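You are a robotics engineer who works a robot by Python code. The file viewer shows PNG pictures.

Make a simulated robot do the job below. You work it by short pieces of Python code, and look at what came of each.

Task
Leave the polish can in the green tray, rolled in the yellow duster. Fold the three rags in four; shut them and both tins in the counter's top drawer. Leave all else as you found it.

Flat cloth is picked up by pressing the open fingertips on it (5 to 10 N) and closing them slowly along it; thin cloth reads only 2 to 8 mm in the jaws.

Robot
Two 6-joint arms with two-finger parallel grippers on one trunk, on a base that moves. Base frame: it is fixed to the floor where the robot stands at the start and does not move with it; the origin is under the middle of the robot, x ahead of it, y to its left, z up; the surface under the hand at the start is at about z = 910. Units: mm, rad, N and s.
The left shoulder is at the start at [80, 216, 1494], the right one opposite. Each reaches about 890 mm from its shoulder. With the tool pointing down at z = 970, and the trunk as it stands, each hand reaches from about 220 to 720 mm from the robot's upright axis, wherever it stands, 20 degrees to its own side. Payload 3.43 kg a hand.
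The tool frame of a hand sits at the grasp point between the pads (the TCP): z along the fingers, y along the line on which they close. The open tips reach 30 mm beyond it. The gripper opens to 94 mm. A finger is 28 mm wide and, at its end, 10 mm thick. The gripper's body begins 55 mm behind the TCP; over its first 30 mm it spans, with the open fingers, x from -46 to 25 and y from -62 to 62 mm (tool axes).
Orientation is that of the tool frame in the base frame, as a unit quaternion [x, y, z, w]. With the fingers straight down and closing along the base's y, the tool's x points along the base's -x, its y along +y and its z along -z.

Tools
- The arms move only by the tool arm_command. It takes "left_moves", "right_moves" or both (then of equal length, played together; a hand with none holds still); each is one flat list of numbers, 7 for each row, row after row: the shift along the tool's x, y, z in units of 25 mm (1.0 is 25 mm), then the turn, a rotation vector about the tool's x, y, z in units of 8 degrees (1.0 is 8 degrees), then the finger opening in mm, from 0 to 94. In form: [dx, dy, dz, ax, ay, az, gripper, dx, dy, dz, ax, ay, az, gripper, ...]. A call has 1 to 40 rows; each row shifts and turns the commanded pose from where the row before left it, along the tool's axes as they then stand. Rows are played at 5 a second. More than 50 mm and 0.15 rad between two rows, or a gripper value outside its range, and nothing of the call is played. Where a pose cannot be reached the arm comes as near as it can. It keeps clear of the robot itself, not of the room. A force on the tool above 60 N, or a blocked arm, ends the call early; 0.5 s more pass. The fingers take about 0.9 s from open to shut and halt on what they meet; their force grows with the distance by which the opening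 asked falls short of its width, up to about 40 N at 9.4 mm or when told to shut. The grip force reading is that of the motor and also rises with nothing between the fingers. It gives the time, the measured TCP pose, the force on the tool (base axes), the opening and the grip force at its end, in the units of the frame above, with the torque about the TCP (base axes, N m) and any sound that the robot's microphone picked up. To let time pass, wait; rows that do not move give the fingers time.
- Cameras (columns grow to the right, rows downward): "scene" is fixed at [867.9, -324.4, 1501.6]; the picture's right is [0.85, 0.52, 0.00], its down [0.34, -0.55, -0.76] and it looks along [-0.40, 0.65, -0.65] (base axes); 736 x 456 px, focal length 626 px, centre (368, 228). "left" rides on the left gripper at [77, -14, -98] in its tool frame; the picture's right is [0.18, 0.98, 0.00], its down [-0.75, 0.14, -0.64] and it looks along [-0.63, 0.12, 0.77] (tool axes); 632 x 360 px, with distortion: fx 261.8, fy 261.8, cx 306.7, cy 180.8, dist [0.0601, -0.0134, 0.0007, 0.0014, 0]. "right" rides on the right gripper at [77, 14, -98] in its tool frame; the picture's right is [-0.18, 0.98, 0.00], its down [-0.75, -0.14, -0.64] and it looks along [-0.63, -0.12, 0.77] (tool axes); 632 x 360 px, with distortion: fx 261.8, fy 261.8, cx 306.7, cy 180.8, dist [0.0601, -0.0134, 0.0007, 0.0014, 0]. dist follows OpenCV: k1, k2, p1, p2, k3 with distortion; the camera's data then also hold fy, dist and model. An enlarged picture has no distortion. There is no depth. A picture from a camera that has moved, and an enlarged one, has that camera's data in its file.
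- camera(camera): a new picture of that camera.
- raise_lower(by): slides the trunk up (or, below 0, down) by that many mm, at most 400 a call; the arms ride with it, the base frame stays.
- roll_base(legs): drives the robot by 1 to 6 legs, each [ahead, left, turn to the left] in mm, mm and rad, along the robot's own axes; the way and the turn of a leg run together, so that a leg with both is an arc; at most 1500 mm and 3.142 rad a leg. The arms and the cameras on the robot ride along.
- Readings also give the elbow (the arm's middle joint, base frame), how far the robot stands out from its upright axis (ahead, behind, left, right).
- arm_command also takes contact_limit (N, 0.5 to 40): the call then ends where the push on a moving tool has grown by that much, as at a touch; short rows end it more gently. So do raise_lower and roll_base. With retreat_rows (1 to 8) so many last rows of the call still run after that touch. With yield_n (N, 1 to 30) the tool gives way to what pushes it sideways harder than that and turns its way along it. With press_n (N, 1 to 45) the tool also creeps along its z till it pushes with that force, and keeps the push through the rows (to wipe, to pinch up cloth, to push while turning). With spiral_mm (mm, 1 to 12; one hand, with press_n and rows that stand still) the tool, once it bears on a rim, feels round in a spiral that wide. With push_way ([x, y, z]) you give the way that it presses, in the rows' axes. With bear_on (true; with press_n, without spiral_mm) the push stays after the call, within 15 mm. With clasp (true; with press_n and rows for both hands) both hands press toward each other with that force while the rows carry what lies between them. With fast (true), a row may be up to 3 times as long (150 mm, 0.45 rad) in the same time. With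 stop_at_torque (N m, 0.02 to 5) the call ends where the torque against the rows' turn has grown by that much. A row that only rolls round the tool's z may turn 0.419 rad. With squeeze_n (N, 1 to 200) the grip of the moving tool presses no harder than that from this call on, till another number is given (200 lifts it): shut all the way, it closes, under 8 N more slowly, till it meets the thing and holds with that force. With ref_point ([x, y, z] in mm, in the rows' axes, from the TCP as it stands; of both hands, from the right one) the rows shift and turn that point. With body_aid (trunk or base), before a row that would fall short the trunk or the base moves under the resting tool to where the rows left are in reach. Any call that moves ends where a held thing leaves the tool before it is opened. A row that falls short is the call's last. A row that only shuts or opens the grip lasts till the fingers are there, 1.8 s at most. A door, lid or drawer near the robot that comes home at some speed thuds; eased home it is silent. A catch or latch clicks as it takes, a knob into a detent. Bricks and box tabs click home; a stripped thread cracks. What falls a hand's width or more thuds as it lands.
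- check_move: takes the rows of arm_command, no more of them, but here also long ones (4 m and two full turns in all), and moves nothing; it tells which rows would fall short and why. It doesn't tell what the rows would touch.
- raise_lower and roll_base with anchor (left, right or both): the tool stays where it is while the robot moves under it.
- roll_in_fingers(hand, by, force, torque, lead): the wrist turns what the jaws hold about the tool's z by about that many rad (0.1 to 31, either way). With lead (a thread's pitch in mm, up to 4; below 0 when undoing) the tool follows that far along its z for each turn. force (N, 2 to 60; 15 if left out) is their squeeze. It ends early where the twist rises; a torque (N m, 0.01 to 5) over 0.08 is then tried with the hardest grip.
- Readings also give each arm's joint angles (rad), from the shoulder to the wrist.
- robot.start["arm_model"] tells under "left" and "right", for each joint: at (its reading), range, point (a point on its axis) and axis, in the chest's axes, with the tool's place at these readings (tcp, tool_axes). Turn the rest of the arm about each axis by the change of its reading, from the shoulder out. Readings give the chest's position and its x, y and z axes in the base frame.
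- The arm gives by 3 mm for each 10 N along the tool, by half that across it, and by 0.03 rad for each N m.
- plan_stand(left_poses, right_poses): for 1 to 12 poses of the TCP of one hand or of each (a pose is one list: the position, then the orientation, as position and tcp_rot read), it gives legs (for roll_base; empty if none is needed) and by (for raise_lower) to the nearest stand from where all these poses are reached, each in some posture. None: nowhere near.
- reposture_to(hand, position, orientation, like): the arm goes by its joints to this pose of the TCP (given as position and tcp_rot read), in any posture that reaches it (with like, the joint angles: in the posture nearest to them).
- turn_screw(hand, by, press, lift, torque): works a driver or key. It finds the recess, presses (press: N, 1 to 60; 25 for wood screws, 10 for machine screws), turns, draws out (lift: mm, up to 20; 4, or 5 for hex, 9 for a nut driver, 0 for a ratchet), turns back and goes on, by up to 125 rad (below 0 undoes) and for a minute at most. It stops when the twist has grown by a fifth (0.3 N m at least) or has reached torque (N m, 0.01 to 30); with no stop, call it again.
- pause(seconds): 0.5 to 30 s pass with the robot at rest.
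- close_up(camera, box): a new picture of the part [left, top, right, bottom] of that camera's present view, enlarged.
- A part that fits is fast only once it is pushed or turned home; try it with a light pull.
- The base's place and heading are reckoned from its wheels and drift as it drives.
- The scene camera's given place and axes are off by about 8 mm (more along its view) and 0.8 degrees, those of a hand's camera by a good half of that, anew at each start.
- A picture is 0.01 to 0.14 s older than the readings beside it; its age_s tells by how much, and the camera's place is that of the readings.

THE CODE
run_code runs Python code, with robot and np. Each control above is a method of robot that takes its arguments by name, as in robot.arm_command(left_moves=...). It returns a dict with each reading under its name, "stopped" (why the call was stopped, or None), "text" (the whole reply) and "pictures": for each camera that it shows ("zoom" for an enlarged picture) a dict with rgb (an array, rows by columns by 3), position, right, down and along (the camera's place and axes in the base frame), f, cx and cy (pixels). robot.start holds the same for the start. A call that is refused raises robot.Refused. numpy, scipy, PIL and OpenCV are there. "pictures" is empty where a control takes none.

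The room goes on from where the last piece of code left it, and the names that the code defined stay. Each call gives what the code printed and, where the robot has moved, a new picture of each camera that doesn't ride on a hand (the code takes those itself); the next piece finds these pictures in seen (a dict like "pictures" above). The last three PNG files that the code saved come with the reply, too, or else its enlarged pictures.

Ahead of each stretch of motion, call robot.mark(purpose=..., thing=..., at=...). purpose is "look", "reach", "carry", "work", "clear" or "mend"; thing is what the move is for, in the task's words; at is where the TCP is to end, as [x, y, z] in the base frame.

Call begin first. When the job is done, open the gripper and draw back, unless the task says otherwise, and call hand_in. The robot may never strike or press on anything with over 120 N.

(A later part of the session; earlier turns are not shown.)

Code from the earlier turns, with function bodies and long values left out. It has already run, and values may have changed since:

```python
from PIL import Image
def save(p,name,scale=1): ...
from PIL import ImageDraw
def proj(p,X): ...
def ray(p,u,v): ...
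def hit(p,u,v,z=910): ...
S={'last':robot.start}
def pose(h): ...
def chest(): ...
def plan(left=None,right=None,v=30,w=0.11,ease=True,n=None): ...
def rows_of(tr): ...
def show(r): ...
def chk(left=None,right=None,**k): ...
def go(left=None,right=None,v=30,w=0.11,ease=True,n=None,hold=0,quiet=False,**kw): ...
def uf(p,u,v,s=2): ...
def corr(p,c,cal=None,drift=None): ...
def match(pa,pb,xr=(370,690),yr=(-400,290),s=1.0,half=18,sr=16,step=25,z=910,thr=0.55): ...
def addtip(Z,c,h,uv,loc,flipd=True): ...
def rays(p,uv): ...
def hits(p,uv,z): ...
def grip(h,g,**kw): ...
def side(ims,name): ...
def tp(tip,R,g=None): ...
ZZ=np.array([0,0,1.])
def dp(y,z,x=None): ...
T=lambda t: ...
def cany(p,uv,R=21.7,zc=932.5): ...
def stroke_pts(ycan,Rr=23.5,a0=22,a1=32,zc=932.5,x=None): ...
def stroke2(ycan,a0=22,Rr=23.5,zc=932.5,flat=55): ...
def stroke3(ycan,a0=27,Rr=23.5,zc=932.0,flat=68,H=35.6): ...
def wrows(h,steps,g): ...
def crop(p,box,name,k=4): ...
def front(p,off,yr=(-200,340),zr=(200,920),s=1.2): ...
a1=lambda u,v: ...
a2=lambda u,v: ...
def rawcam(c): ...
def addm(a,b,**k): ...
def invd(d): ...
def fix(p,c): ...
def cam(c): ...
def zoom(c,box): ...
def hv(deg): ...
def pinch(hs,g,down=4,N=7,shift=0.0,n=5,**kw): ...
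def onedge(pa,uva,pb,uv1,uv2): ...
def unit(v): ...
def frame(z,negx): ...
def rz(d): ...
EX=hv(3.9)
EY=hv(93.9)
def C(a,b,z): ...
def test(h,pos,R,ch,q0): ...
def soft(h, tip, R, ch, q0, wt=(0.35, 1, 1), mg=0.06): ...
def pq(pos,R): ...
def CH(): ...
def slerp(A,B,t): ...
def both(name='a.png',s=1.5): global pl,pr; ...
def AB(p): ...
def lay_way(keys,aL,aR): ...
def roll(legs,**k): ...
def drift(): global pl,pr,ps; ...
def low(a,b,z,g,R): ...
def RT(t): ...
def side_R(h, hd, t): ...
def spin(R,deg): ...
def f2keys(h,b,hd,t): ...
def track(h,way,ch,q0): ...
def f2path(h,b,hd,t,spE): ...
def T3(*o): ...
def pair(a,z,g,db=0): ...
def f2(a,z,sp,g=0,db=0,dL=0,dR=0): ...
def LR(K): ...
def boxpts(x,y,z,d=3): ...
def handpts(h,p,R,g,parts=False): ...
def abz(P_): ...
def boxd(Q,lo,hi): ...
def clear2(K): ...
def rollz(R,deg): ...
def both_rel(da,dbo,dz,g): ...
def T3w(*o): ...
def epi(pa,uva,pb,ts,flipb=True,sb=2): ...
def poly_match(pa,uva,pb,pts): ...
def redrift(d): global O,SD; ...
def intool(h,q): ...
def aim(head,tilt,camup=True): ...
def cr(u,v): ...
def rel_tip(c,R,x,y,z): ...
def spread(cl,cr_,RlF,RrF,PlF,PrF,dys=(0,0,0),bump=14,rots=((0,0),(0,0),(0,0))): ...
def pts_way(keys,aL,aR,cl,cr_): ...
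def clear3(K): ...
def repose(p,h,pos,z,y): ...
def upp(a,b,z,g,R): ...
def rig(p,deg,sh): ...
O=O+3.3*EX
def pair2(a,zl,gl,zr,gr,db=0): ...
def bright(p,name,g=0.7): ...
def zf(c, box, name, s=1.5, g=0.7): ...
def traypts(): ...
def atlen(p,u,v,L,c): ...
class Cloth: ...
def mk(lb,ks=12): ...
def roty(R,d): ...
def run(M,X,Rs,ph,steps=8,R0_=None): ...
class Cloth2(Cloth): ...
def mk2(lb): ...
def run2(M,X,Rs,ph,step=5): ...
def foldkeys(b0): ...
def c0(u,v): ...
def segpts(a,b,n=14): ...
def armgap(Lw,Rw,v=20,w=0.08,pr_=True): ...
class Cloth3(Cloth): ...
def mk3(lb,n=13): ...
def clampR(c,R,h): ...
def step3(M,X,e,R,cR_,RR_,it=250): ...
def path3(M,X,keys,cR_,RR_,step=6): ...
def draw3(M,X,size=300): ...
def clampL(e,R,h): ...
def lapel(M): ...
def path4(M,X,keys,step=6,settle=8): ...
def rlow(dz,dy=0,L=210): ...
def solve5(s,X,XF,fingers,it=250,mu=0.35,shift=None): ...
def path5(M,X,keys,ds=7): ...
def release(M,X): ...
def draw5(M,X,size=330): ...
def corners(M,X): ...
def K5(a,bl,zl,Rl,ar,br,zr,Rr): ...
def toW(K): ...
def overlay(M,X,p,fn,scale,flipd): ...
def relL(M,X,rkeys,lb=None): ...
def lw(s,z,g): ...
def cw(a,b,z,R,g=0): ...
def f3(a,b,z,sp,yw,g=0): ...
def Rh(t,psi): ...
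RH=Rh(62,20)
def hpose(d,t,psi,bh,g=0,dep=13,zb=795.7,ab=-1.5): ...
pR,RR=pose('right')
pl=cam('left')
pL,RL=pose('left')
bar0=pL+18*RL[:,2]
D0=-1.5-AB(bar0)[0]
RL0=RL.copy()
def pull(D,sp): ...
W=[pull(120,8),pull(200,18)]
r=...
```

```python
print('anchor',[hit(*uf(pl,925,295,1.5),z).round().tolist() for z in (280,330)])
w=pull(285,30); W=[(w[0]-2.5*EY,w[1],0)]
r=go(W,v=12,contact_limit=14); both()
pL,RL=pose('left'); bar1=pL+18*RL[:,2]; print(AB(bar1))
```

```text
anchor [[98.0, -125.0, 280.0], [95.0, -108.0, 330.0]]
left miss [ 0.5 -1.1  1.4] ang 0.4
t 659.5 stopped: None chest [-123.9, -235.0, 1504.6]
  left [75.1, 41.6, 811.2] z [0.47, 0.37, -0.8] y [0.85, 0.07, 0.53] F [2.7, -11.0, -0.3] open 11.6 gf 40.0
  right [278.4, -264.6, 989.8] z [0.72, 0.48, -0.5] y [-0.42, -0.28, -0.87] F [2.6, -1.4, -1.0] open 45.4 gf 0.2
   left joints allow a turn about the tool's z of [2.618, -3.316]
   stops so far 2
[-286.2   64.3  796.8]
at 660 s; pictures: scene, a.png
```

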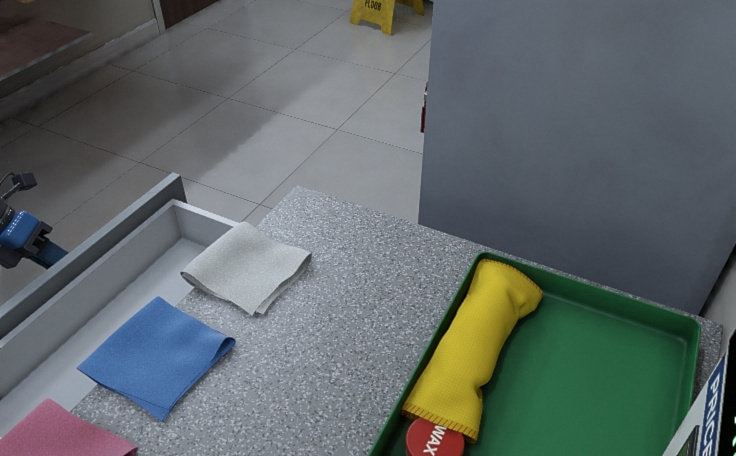

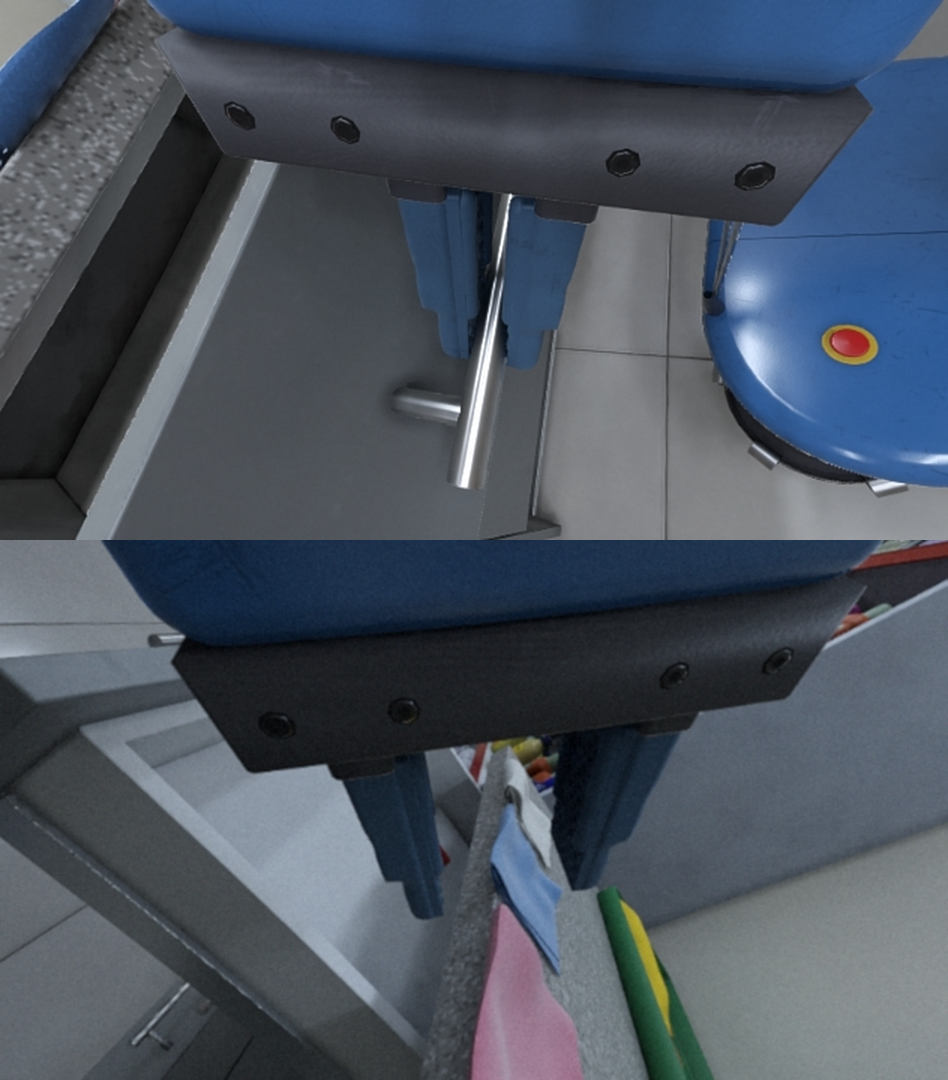

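```python
r=grip('left',28)
Zs=zoom('scene',[0,160,280,456]); save(Zs,'a.png',1.6)
Zr=zf('right',(380,240,520,380),'b.png',g=0.6)
Zr2=zf('right',(0,120,330,360),'c.png',g=0.6)
```

```text
t 660.9 stopped: None chest [-124.0, -233.4, 1504.7]
  left [75.3, 41.6, 811.0] z [0.47, 0.37, -0.8] y [0.85, 0.07, 0.53] F [3.1, 1.1, 0.6] open 27.5 gf 0.1
  right [278.3, -263.5, 989.9] z [0.72, 0.48, -0.5] y [-0.42, -0.28, -0.87] F [1.9, -1.7, -0.1] open 45.4 gf 0.0
   left_mean force [2.99, 1.12, 0.62]
   right_mean force [1.93, -1.75, -0.07]
   left joints allow a turn about the tool's z of [2.618, -3.316]
   stops so far 2
at 661 s; pictures: scene, a.png, b.png, c.png
```

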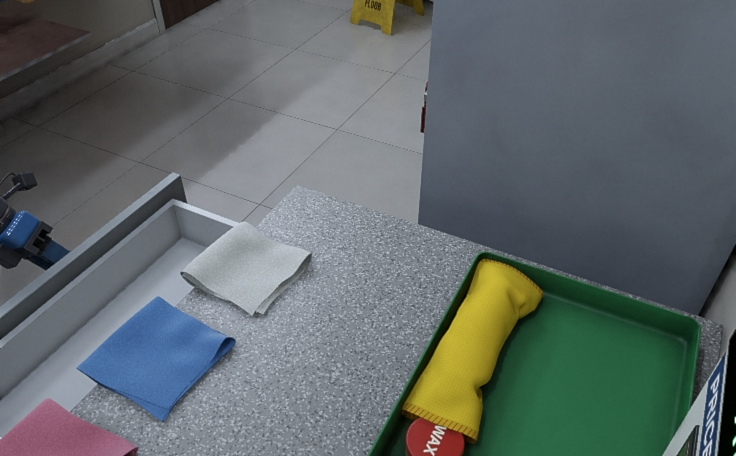

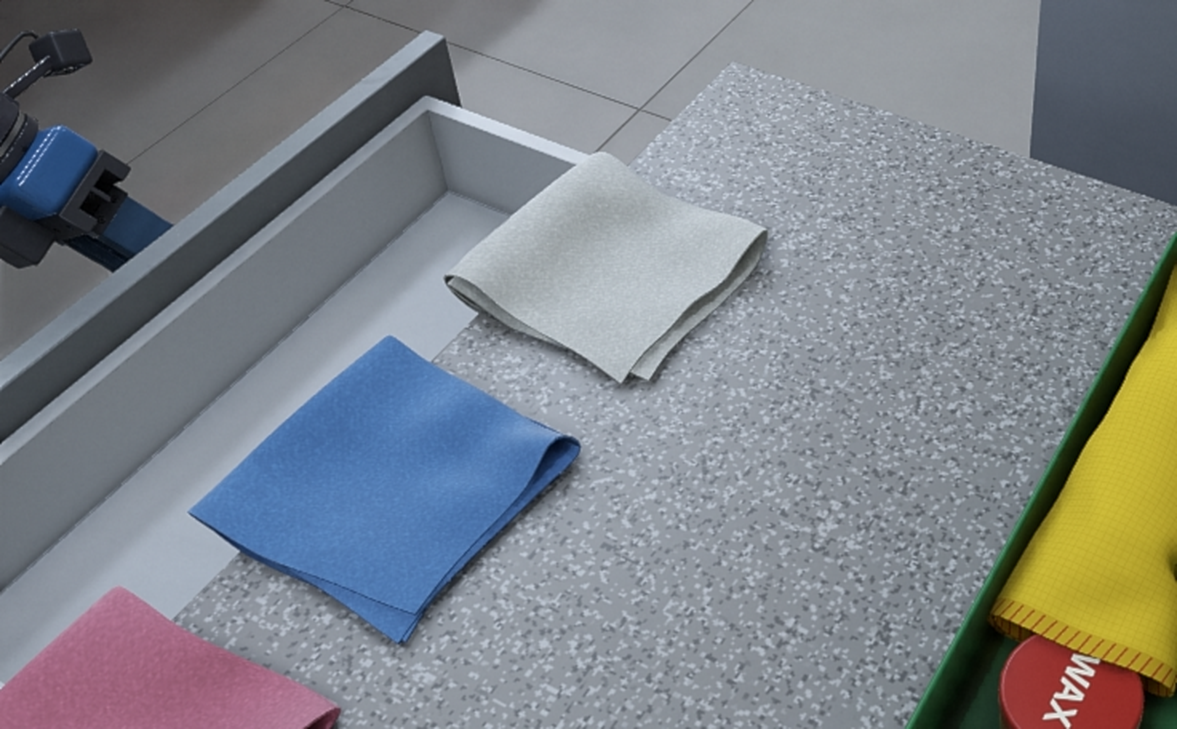

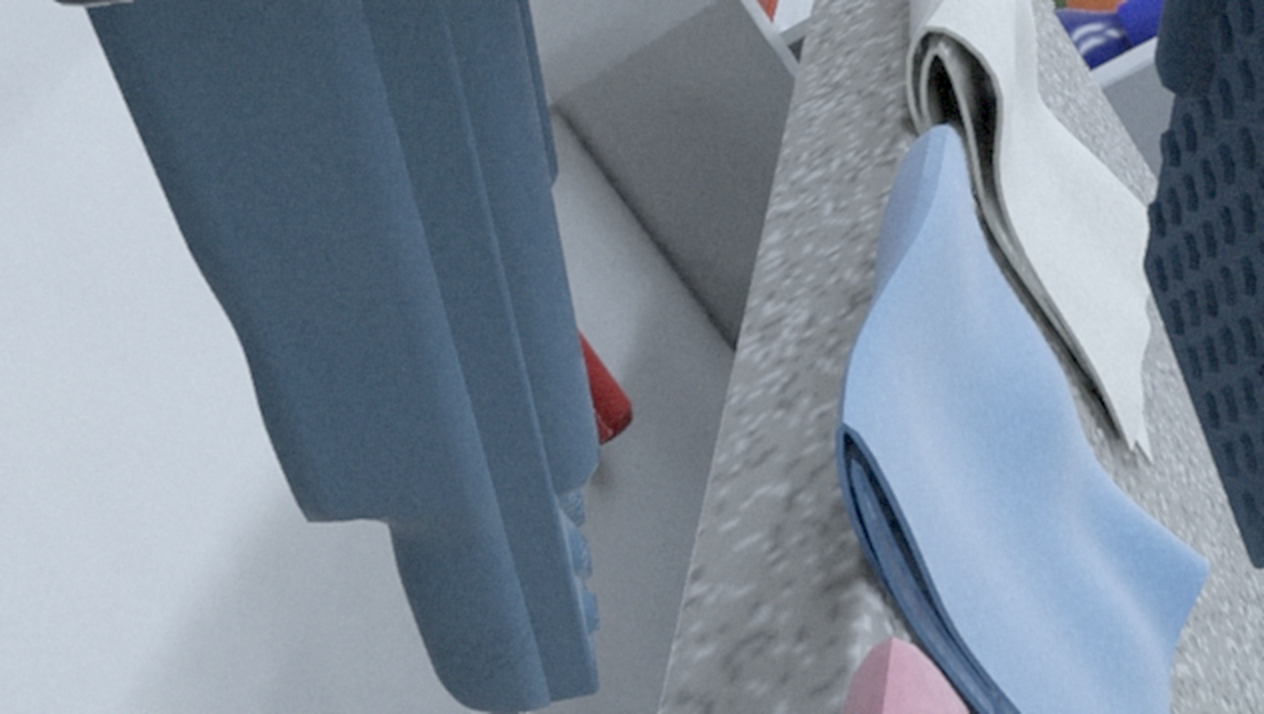

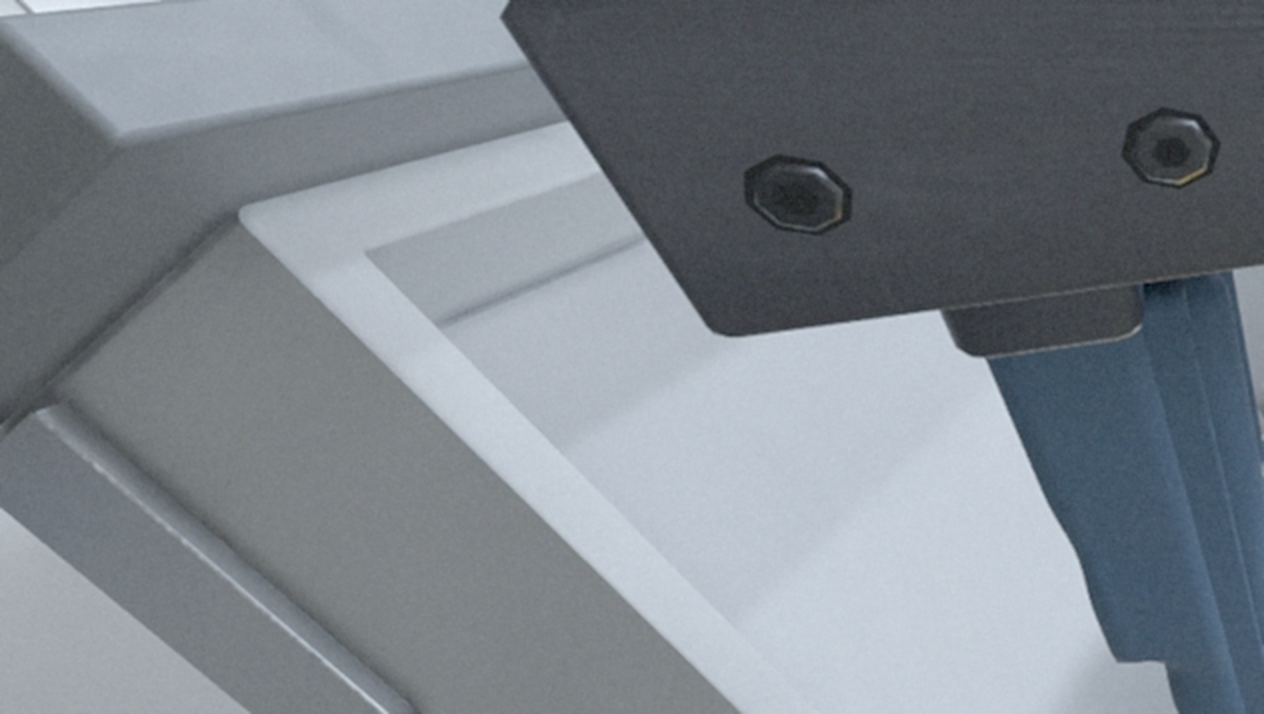

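```python
def hita(p,u,v,a):
    d=ray(p,u,v); o=np.array(p['position']); return o+d*((a-(o-O)@EX)/(d@EX))
def hitb(p,u,v,b):
    d=ray(p,u,v); o=np.array(p['position']); return o+d*((b-(o-O)@EY)/(d@EY))
sh=np.array([-4.7,1.2,0])
print('panel top back corner',AB(hita(Zs,443/1.6,38/1.6,-226)+sh),'front',AB(hita(Zs,427/1.6,31/1.6,-244)+sh))
print('box inner top',AB(hita(Zs,429/1.6,110/1.6,-214)+sh),'floor',AB(hita(Zs,447/1.6,190/1.6,-214)+sh))
print('R panel back top',AB(hita(*uf(Zr2,115,143),-231)),'R box outer',AB(hita(*uf(Zr2,242,210),-231)),'R inner',AB(hita(*uf(Zr2,367,251),-219)),'floor',AB(hita(*uf(Zr2,445,324),-219)))
print('red',[AB(hit(*uf(Zr,*uv),755)).tolist() for uv in ((620,425),(585,360))],'left wall foot',[AB(hit(*uf(Zr,*uv),748)).tolist() for uv in ((558,108),(735,352))])
for nm,uv,z in (('grey crease R',(447,278),928),('grey crease L',(598,153),928),('blue crease L',(388,337),922),('blue crease R',(190,512),921),('pink crease L',(120,587),926)): print(nm,AB(hit(Zs,uv[0]/1.6,uv[1]/1.6,z)+sh))
```

```text
panel top back corner [-230.6  279.5  866.3] front [-248.6  283.   864. ]
box inner top [-218.6  241.2  833.7] floor [-218.6  238.8  761.3]
R panel back top [-231.  -232.8  854.9] R box outer [-231.  -196.1  820.3] R inner [-219.  -183.5  820. ] floor [-219.  -108.4  741.5]
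red [[71.2, 146.4, 755.0], [49.7, 153.8, 755.0]] left wall foot [[5.1, 267.6, 748.0], [120.2, 268.7, 748.0]]
grey crease R [-21.   54.5 928. ]
grey crease L [-11.2 174.1 928. ]
blue crease L [-24.6  11.5 922. ]
blue crease R [ -31.1 -113.5  921. ]
pink crease L [ -23.3 -158.2  926. ]
at 661 s; pictures: none, as the robot has not moved
```

```python
def RhR(t,psi): return roty(side_R('right',0,t),-psi)
DR=[((-248,-235,720),(-226,283,867)),((-228,-205,740),(-213,255,835)),((-228,240,740),(40,255,835)),((-228,-205,740),(40,-188,835)),((-228,-205,740),(300,255,760)),((0,-900,870),(600,300,910)),((37,-235,842),(300,283,870))]
def dclear(h,W,extra=()):
    for w in W:
        Q=abz(handpts(h,*w)); print(h,AB(w[0]+30*w[1][:,2]).round(),dict(zip(('panel','front','Lw','Rw','floor','slab','rail'),[round(boxd(Q,*o)) for o in DR])),[round(boxd(Q,*o)) for o in extra])
GREY=((-25,48,905),(112,182,940)); BLUE=((-32,-118,905),(100,14,932)); PINK=((-32,-290,905),(102,-156,932))
pL,RL=pose('left'); t0=pL+30*RL[:,2]; print(AB(t0))
Lw=[tp(t0-20*RL[:,2]+2*ZZ,spin(RL,4),28),tp(C(-296,68,850),spin(RL,10),30),tp(C(-280,75,900),spin(RL,8),34),tp(C(-180,95,935),Rh(42,20),44),tp(C(-62,108,935),Rh(60,20),52)]
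r=chk(Lw,v=22); dclear('left',Lw,[GREY])
pl_=plan(Lw,None,v=22); Q_,e=track('left',list(zip(*pl_['left'][:2])),CH(),S['last']['left_joint angles']); print(Q_.round(2)[::2])
```

```text
[-280.    68.3  786.9]
17 rows: every row is in reach
left [-290.   62.  805.] {'panel': 18, 'front': 38, 'Lw': 170, 'Rw': 195, 'floor': 65, 'slab': 268, 'rail': 305} [246]
left [-296.   68.  850.] {'panel': 23, 'front': 47, 'Lw': 168, 'Rw': 214, 'floor': 104, 'slab': 266, 'rail': 308} [241]
left [-280.   75.  900.] {'panel': 38, 'front': 76, 'Lw': 174, 'Rw': 241, 'floor': 145, 'slab': 253, 'rail': 293} [228]
left [-180.   95.  935.] {'panel': 50, 'front': 76, 'Lw': 155, 'Rw': 249, 'floor': 150, 'slab': 159, 'rail': 207} [129]
left [-62. 108. 935.] {'panel': 79, 'front': 100, 'Lw': 139, 'Rw': 246, 'floor': 141, 'slab': 64, 'rail': 115} [25]
[[-0.6  -0.68  1.59 -0.83 -0.89 -0.26]
 [-0.67 -0.72  1.72 -0.68 -1.01 -0.37]
 [-0.36 -0.78  1.92 -0.56 -1.02 -0.8 ]
 [-0.21 -0.82  2.08 -0.52 -1.02 -0.99]
 [-0.04 -0.82  2.11 -0.52 -0.88 -1.11]
 [ 0.1  -0.75  2.09 -0.5  -0.73 -1.22]
 [ 0.16 -0.67  2.02 -0.52 -0.59 -1.2 ]
 [ 0.18 -0.58  1.92 -0.59 -0.47 -1.11]
 [ 0.18 -0.49  1.8  -0.75 -0.37 -0.92]]
at 661 s; pictures: scene
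```

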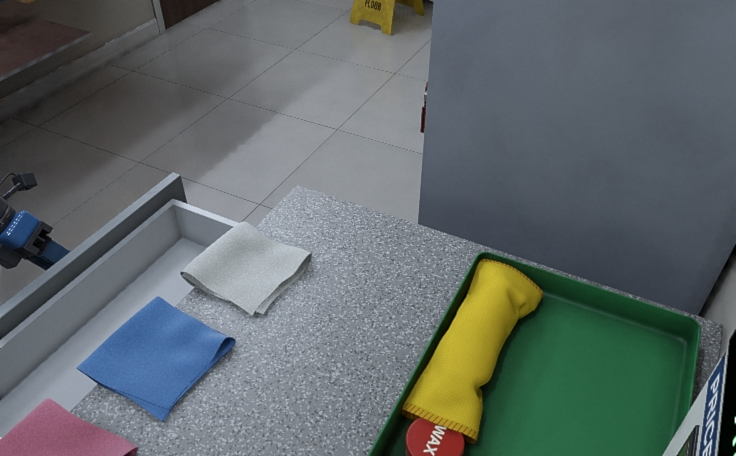

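```python
def layway(Rf_,b0,b1,psi,zf_=760):
    return [tp(C(-30,b0,940),Rf_(58,psi),0),tp(C(-72,b0+(b1-b0)*0.3,972),Rf_(55,psi),0),tp(C(-80,b0+(b1-b0)*0.8,945),Rf_(52,psi),0),tp(C(-62,b1,890),Rf_(50,psi),0),tp(C(-45,b1,zf_+95),Rf_(46,psi),0),tp(C(-72,b1,zf_+52),Rf_(34,psi),0),tp(C(-97,b1,zf_+13),Rf_(22,psi),0)]
for psi in (20,26,32):
    pickL=[low(-40,112,893,52,Rh(60,psi)),low(-9,112,893,52,Rh(60,psi)),low(-9,112,915,0,Rh(60,psi))]
    pickR=[low(-40,-222,893,52,RhR(60,psi)),low(-9,-222,893,52,RhR(60,psi)),low(-9,-222,915,0,RhR(60,psi))]
    A=Lw[:-1]+pickL+layway(Rh,112,165,psi); B=pickR+layway(RhR,-222,-118,psi)
    for h,W in (('left',A),('right',B)):
        pl_=plan(**{h:W},v=30,w=0.14,ease=False); r=robot.check_move(**{h+'_moves':rows_of(pl_[h])}); Q_,e=track(h,list(zip(*pl_[h][:2])),CH(),S['last'][h+'_joint angles'])
        print(psi,h,len(Q_)-1,r['text'][:150],'min|j6|',abs(Q_[-18:,4]).min().round(2),'max step',abs(np.diff(Q_,axis=0)).max(0).round(2))
dclear('left',layway(Rh,112,165,26),[BLUE]); dclear('right',layway(RhR,-222,-118,26),[BLUE])
```

```text
20 left 25 left hand would fall short: row 18, 19 (row 18: the arm would meet the robot's body; short by 13.0 mm and 0.017 rad; another posture of the arm reache min|j6| 0.33 max step [0.21 0.07 0.15 0.19 0.13 0.3 ]
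20 right 16 every row is in reach min|j6| 0.24 max step [0.1  0.08 0.15 0.22 0.12 0.31]
26 left 25 every row is in reach min|j6| 0.43 max step [0.21 0.08 0.15 0.15 0.13 0.3 ]
26 right 16 every row is in reach min|j6| 0.22 max step [0.1  0.08 0.16 0.23 0.11 0.27]
32 left 25 every row is in reach min|j6| 0.55 max step [0.21 0.09 0.15 0.15 0.13 0.3 ]
32 right 16 every row is in reach min|j6| 0.28 max step [0.11 0.08 0.16 0.3  0.09 0.29]
left [-30. 112. 940.] {'panel': 104, 'front': 124, 'Lw': 153, 'Rw': 241, 'floor': 162, 'slab': 35, 'rail': 89} [64]
left [-72. 128. 972.] {'panel': 112, 'front': 134, 'Lw': 166, 'Rw': 276, 'floor': 199, 'slab': 88, 'rail': 142} [113]
left [-80. 154. 945.] {'panel': 89, 'front': 110, 'Lw': 129, 'Rw': 286, 'floor': 173, 'slab': 79, 'rail': 132} [121]
left [-62. 165. 890.] {'panel': 61, 'front': 77, 'Lw': 81, 'Rw': 263, 'floor': 118, 'slab': 51, 'rail': 91} [94]
left [-45. 165. 855.] {'panel': 55, 'front': 69, 'Lw': 65, 'Rw': 249, 'floor': 84, 'slab': 36, 'rail': 71} [80]
left [-72. 165. 812.] {'panel': 35, 'front': 42, 'Lw': 62, 'Rw': 241, 'floor': 41, 'slab': 57, 'rail': 99} [86]
left [-97. 165. 773.] {'panel': 22, 'front': 22, 'Lw': 62, 'Rw': 232, 'floor': 4, 'slab': 65, 'rail': 101} [82]
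right [ -30. -222.  940.] {'panel': 106, 'front': 129, 'Lw': 460, 'Rw': 98, 'floor': 171, 'slab': 35, 'rail': 89} [92]
right [ -72. -191.  972.] {'panel': 113, 'front': 139, 'Lw': 439, 'Rw': 125, 'floor': 200, 'slab': 88, 'rail': 142} [86]
right [ -80. -139.  945.] {'panel': 89, 'front': 110, 'Lw': 381, 'Rw': 101, 'floor': 173, 'slab': 79, 'rail': 132} [51]
right [ -62. -118.  890.] {'panel': 61, 'front': 77, 'Lw': 349, 'Rw': 51, 'floor': 118, 'slab': 51, 'rail': 91} [24]
right [ -45. -118.  855.] {'panel': 55, 'front': 69, 'Lw': 346, 'Rw': 23, 'floor': 84, 'slab': 36, 'rail': 71} [27]
right [ -72. -118.  812.] {'panel': 35, 'front': 42, 'Lw': 345, 'Rw': 7, 'floor': 41, 'slab': 57, 'rail': 99} [40]
right [ -97. -118.  773.] {'panel': 22, 'front': 22, 'Lw': 345, 'Rw': 0, 'floor': 4, 'slab': 65, 'rail': 101} [51]
at 661 s; pictures: scene
```

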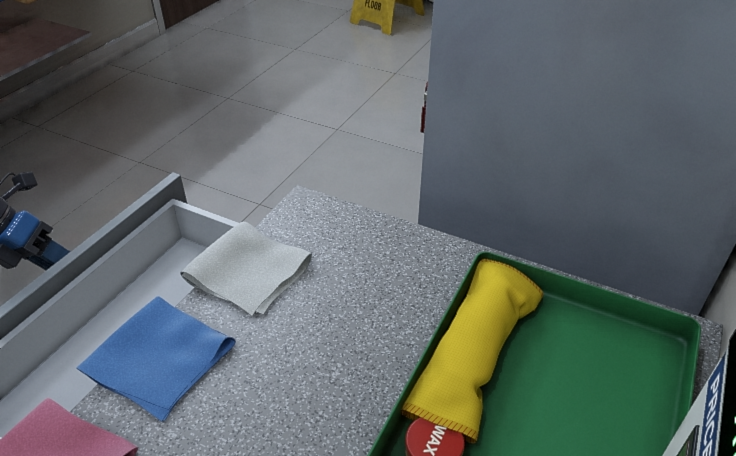

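```python
import inspect
ps=cam('scene'); save(ps,'s.png') if False else Image.fromarray(ps['rgb']).resize((1472,912),Image.LANCZOS).save('s.png')
both('a.png')
show(S['last'])
```

```text
t 660.9 stopped: None chest [-124.0, -233.4, 1504.7]
  left [75.3, 41.6, 811.0] z [0.47, 0.37, -0.8] y [0.85, 0.07, 0.53] F [3.1, 1.1, 0.6] open 27.5 gf 0.1
  right [278.3, -263.5, 989.9] z [0.72, 0.48, -0.5] y [-0.42, -0.28, -0.87] F [1.9, -1.7, -0.1] open 45.4 gf 0.0
   left_mean force [2.99, 1.12, 0.62]
   right_mean force [1.93, -1.75, -0.07]
   left joints allow a turn about the tool's z of [2.618, -3.316]
   stops so far 2
at 661 s; pictures: s.png, a.png
```

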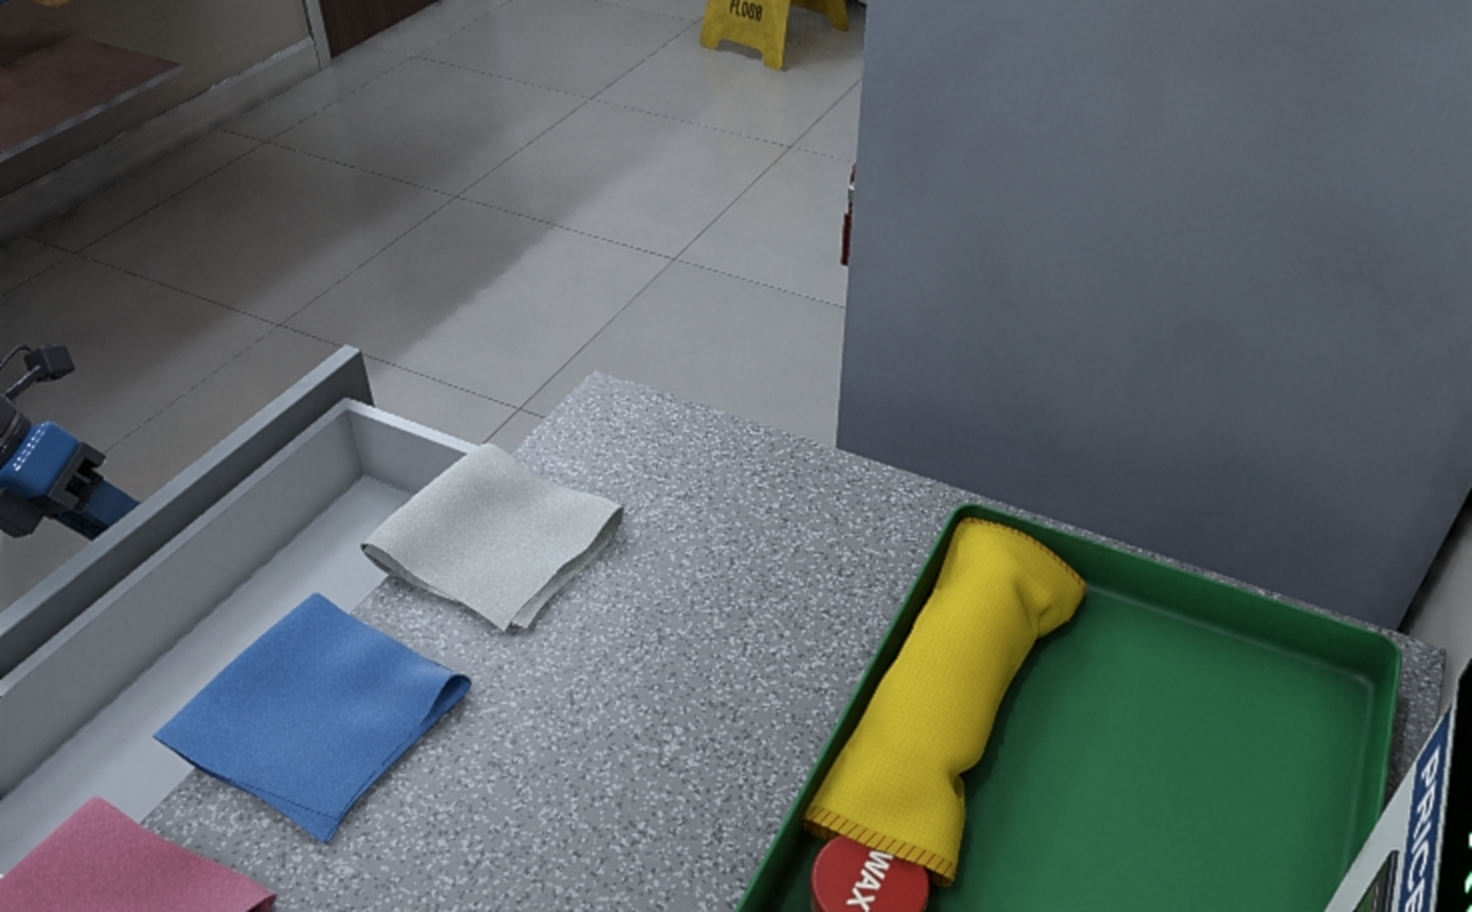

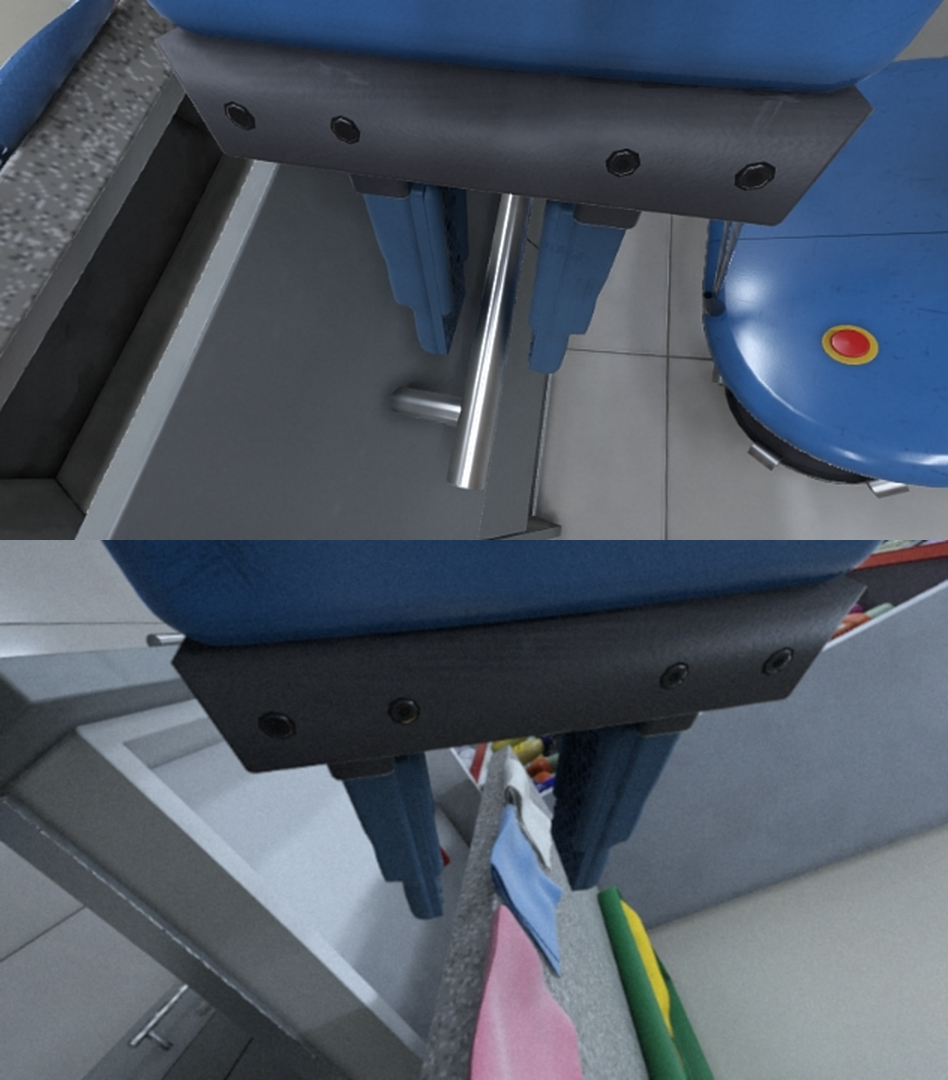

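```python
for w in Lw: print(AB(w[0]+30*w[1][:,2]),np.round(w[1][:,2],2),np.round(w[1][:,1],2),w[2])
Lw2=Lw[:-1]+[low(-55,112,897,52,Rh(60,26))]
dclear('left',Lw2,[GREY,BLUE])
r=chk(left=Lw2,v=30)
pl_=plan(Lw2,None,v=30)['left']
Q,e=track('left',list(zip(pl_[0],pl_[1])),CH(),S['last']['left_joint angles']); print(np.round(Q,2)[::2],e)
dclear('left',list(zip(pl_[0],pl_[1],pl_[2])),[GREY,BLUE])
```

```text
[-289.9   61.6  805. ] [ 0.41  0.37 -0.83] [0.88 0.07 0.47] 28
[-296.   68.  850.] [ 0.32  0.36 -0.88] [0.93 0.08 0.37] 30
[-280.   75.  900.] [ 0.35  0.36 -0.86] [0.91 0.08 0.4 ] 34
[-180.   95.  935.] [ 0.6   0.38 -0.7 ] [0.74 0.05 0.67] 44
[-62. 108. 935.] [ 0.79  0.4  -0.47] [0.5  0.03 0.87] 52
left [-290.   62.  805.] {'panel': 18, 'front': 38, 'Lw': 170, 'Rw': 195, 'floor': 65, 'slab': 268, 'rail': 305} [246, 236]
left [-296.   68.  850.] {'panel': 23, 'front': 47, 'Lw': 168, 'Rw': 214, 'floor': 104, 'slab': 266, 'rail': 308} [241, 232]
left [-280.   75.  900.] {'panel': 38, 'front': 76, 'Lw': 174, 'Rw': 241, 'floor': 145, 'slab': 253, 'rail': 293} [228, 226]
left [-180.   95.  935.] {'panel': 50, 'front': 76, 'Lw': 155, 'Rw': 249, 'floor': 150, 'slab': 159, 'rail': 207} [129, 140]
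left [-42. 112. 920.] {'panel': 76, 'front': 97, 'Lw': 129, 'Rw': 222, 'floor': 126, 'slab': 38, 'rail': 90} [0, 64]
14 rows: every row is in reach
[[-0.6  -0.68  1.59 -0.83 -0.89 -0.26]
 [-0.61 -0.73  1.76 -0.66 -1.02 -0.45]
 [-0.29 -0.81  2.01 -0.54 -1.03 -0.89]
 [-0.07 -0.82  2.11 -0.53 -0.91 -1.09]
 [ 0.12 -0.74  2.08 -0.5  -0.7  -1.22]
 [ 0.11 -0.62  1.97 -0.64 -0.6  -1.06]
 [ 0.08 -0.47  1.8  -0.9  -0.53 -0.76]
 [ 0.07 -0.37  1.65 -1.14 -0.5  -0.49]] 2.900366737232091e-12
left [-280.   68.  787.] {'panel': 9, 'front': 29, 'Lw': 162, 'Rw': 196, 'floor': 46, 'slab': 264, 'rail': 298} [243, 234]
left [-286.   64.  796.] {'panel': 15, 'front': 35, 'Lw': 168, 'Rw': 194, 'floor': 56, 'slab': 267, 'rail': 302} [245, 236]
left [-292.   62.  817.] {'panel': 20, 'front': 40, 'Lw': 170, 'Rw': 199, 'floor': 75, 'slab': 267, 'rail': 306} [245, 235]
left [-296.   67.  845.] {'panel': 23, 'front': 45, 'Lw': 168, 'Rw': 212, 'floor': 100, 'slab': 266, 'rail': 308} [242, 233]
left [-292.   71.  875.] {'panel': 22, 'front': 59, 'Lw': 170, 'Rw': 227, 'floor': 126, 'slab': 266, 'rail': 303} [239, 232]
left [-280.   75.  900.] {'panel': 38, 'front': 76, 'Lw': 174, 'Rw': 241, 'floor': 145, 'slab': 253, 'rail': 293} [228, 226]
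left [-259.   80.  914.] {'panel': 42, 'front': 80, 'Lw': 171, 'Rw': 247, 'floor': 146, 'slab': 232, 'rail': 274} [206, 206]
left [-228.   87.  926.] {'panel': 38, 'front': 73, 'Lw': 163, 'Rw': 248, 'floor': 147, 'slab': 202, 'rail': 247} [175, 179]
left [-194.   93.  934.] {'panel': 44, 'front': 75, 'Lw': 157, 'Rw': 249, 'floor': 150, 'slab': 172, 'rail': 219} [142, 151]
left [-164.   98.  936.] {'panel': 57, 'front': 80, 'Lw': 153, 'Rw': 249, 'floor': 150, 'slab': 145, 'rail': 194} [114, 129]
left [-136.  102.  936.] {'panel': 70, 'front': 90, 'Lw': 148, 'Rw': 248, 'floor': 148, 'slab': 119, 'rail': 170} [86, 111]
left [-106.  106.  934.] {'panel': 67, 'front': 94, 'Lw': 143, 'Rw': 246, 'floor': 144, 'slab': 94, 'rail': 147} [59, 96]
left [-77. 109. 930.] {'panel': 74, 'front': 94, 'Lw': 137, 'Rw': 239, 'floor': 138, 'slab': 69, 'rail': 123} [32, 88]
left [-54. 111. 924.] {'panel': 77, 'front': 97, 'Lw': 132, 'Rw': 230, 'floor': 130, 'slab': 48, 'rail': 102} [10, 76]
left [-42. 112. 920.] {'panel': 76, 'front': 97, 'Lw': 129, 'Rw': 222, 'floor': 126, 'slab': 38, 'rail': 90} [0, 64]
at 661 s; pictures: scene
```

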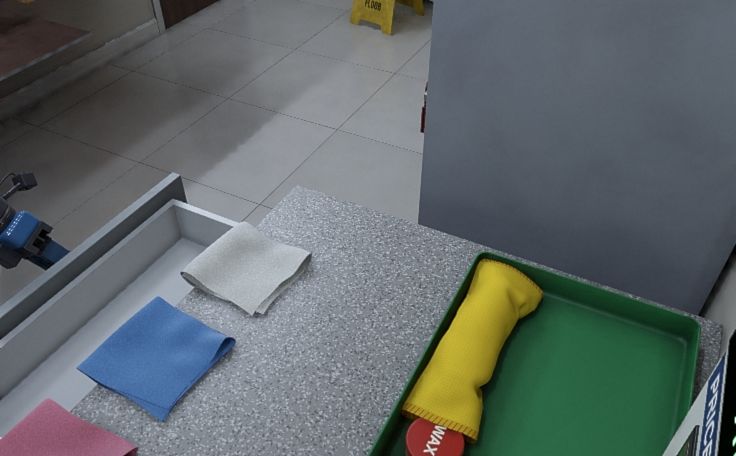

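```python
Lw2=Lw[:-1]+[low(-68,112,900,56,Rh(60,26))]
robot.mark(purpose='reach',thing='folded grey rag',at=[float(x) for x in Lw2[-1][0]])
r=go(left=Lw2,v=28,w=0.10)
both('a.png')
ps=cam('scene')
```

```text
left miss [-1.5  1.3 -2.3] ang 1.1
t 664.2 stopped: None chest [-124.0, -233.6, 1504.7]
  left [288.2, 98.3, 935.9] z [0.74, 0.49, -0.45] y [0.51, 0.02, 0.86] F [-0.4, 2.2, 1.7] open 55.6 gf 0.1
  right [278.0, -263.9, 989.9] z [0.72, 0.48, -0.5] y [-0.42, -0.28, -0.87] F [2.3, -3.0, -1.9] open 45.4 gf 0.1
   left joints allow a turn about the tool's z of [2.443, -3.491]
   stops so far 2
at 664 s; pictures: scene, a.png
```

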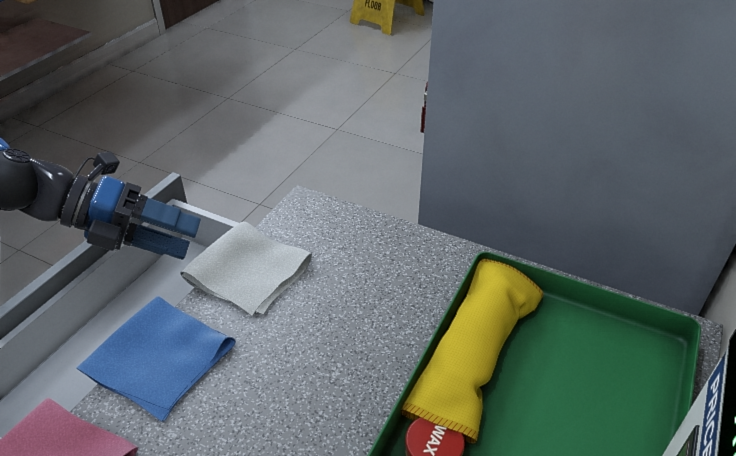

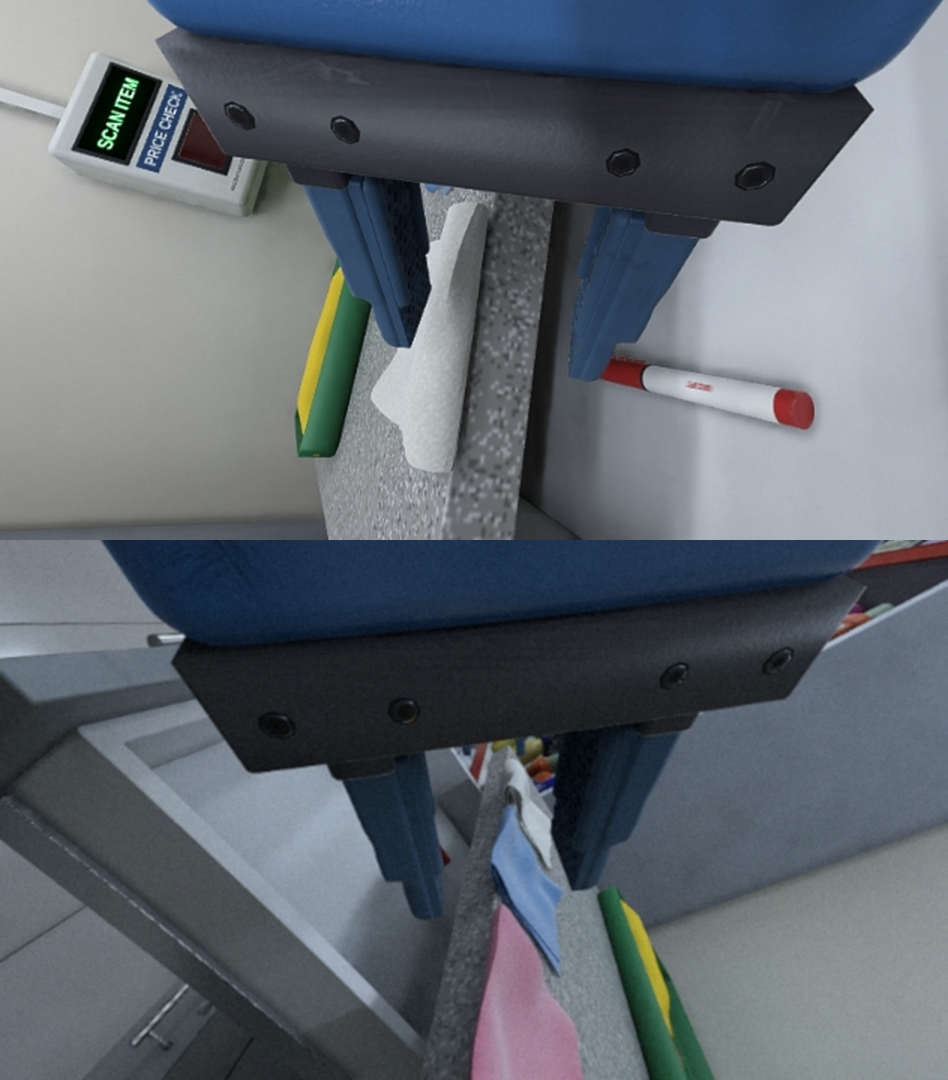

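```python
for z in (750,760,770):
    print(z,AB(hit(*uf(pl,797,410,1.5),z+8)),AB(hit(*uf(pl,605,370,1.5),z+8)))
z1=zf('left',[340,170,620,500],'z1.png',g=0.9)
z2=zf('right',[380,170,600,400],'z2.png',g=0.7)
z3=zoom('scene',[130,160,330,330]); Image.fromarray(z3['rgb']).resize((z3['rgb'].shape[1]*2,z3['rgb'].shape[0]*2),Image.LANCZOS).save('z3.png')
print(z1['rgb'].shape,z2['rgb'].shape,z3['rgb'].shape)
```

```text
750 [-68.8 123.5 758. ] [ 65.3 116.9 758. ]
760 [-74.  123.6 768. ] [ 54.3 117.3 768. ]
770 [-79.2 123.7 778. ] [ 43.3 117.7 778. ]
(357, 632, 3) (357, 632, 3) (456, 736, 3)
at 664 s; pictures: z1.png, z2.png, z3.png
```

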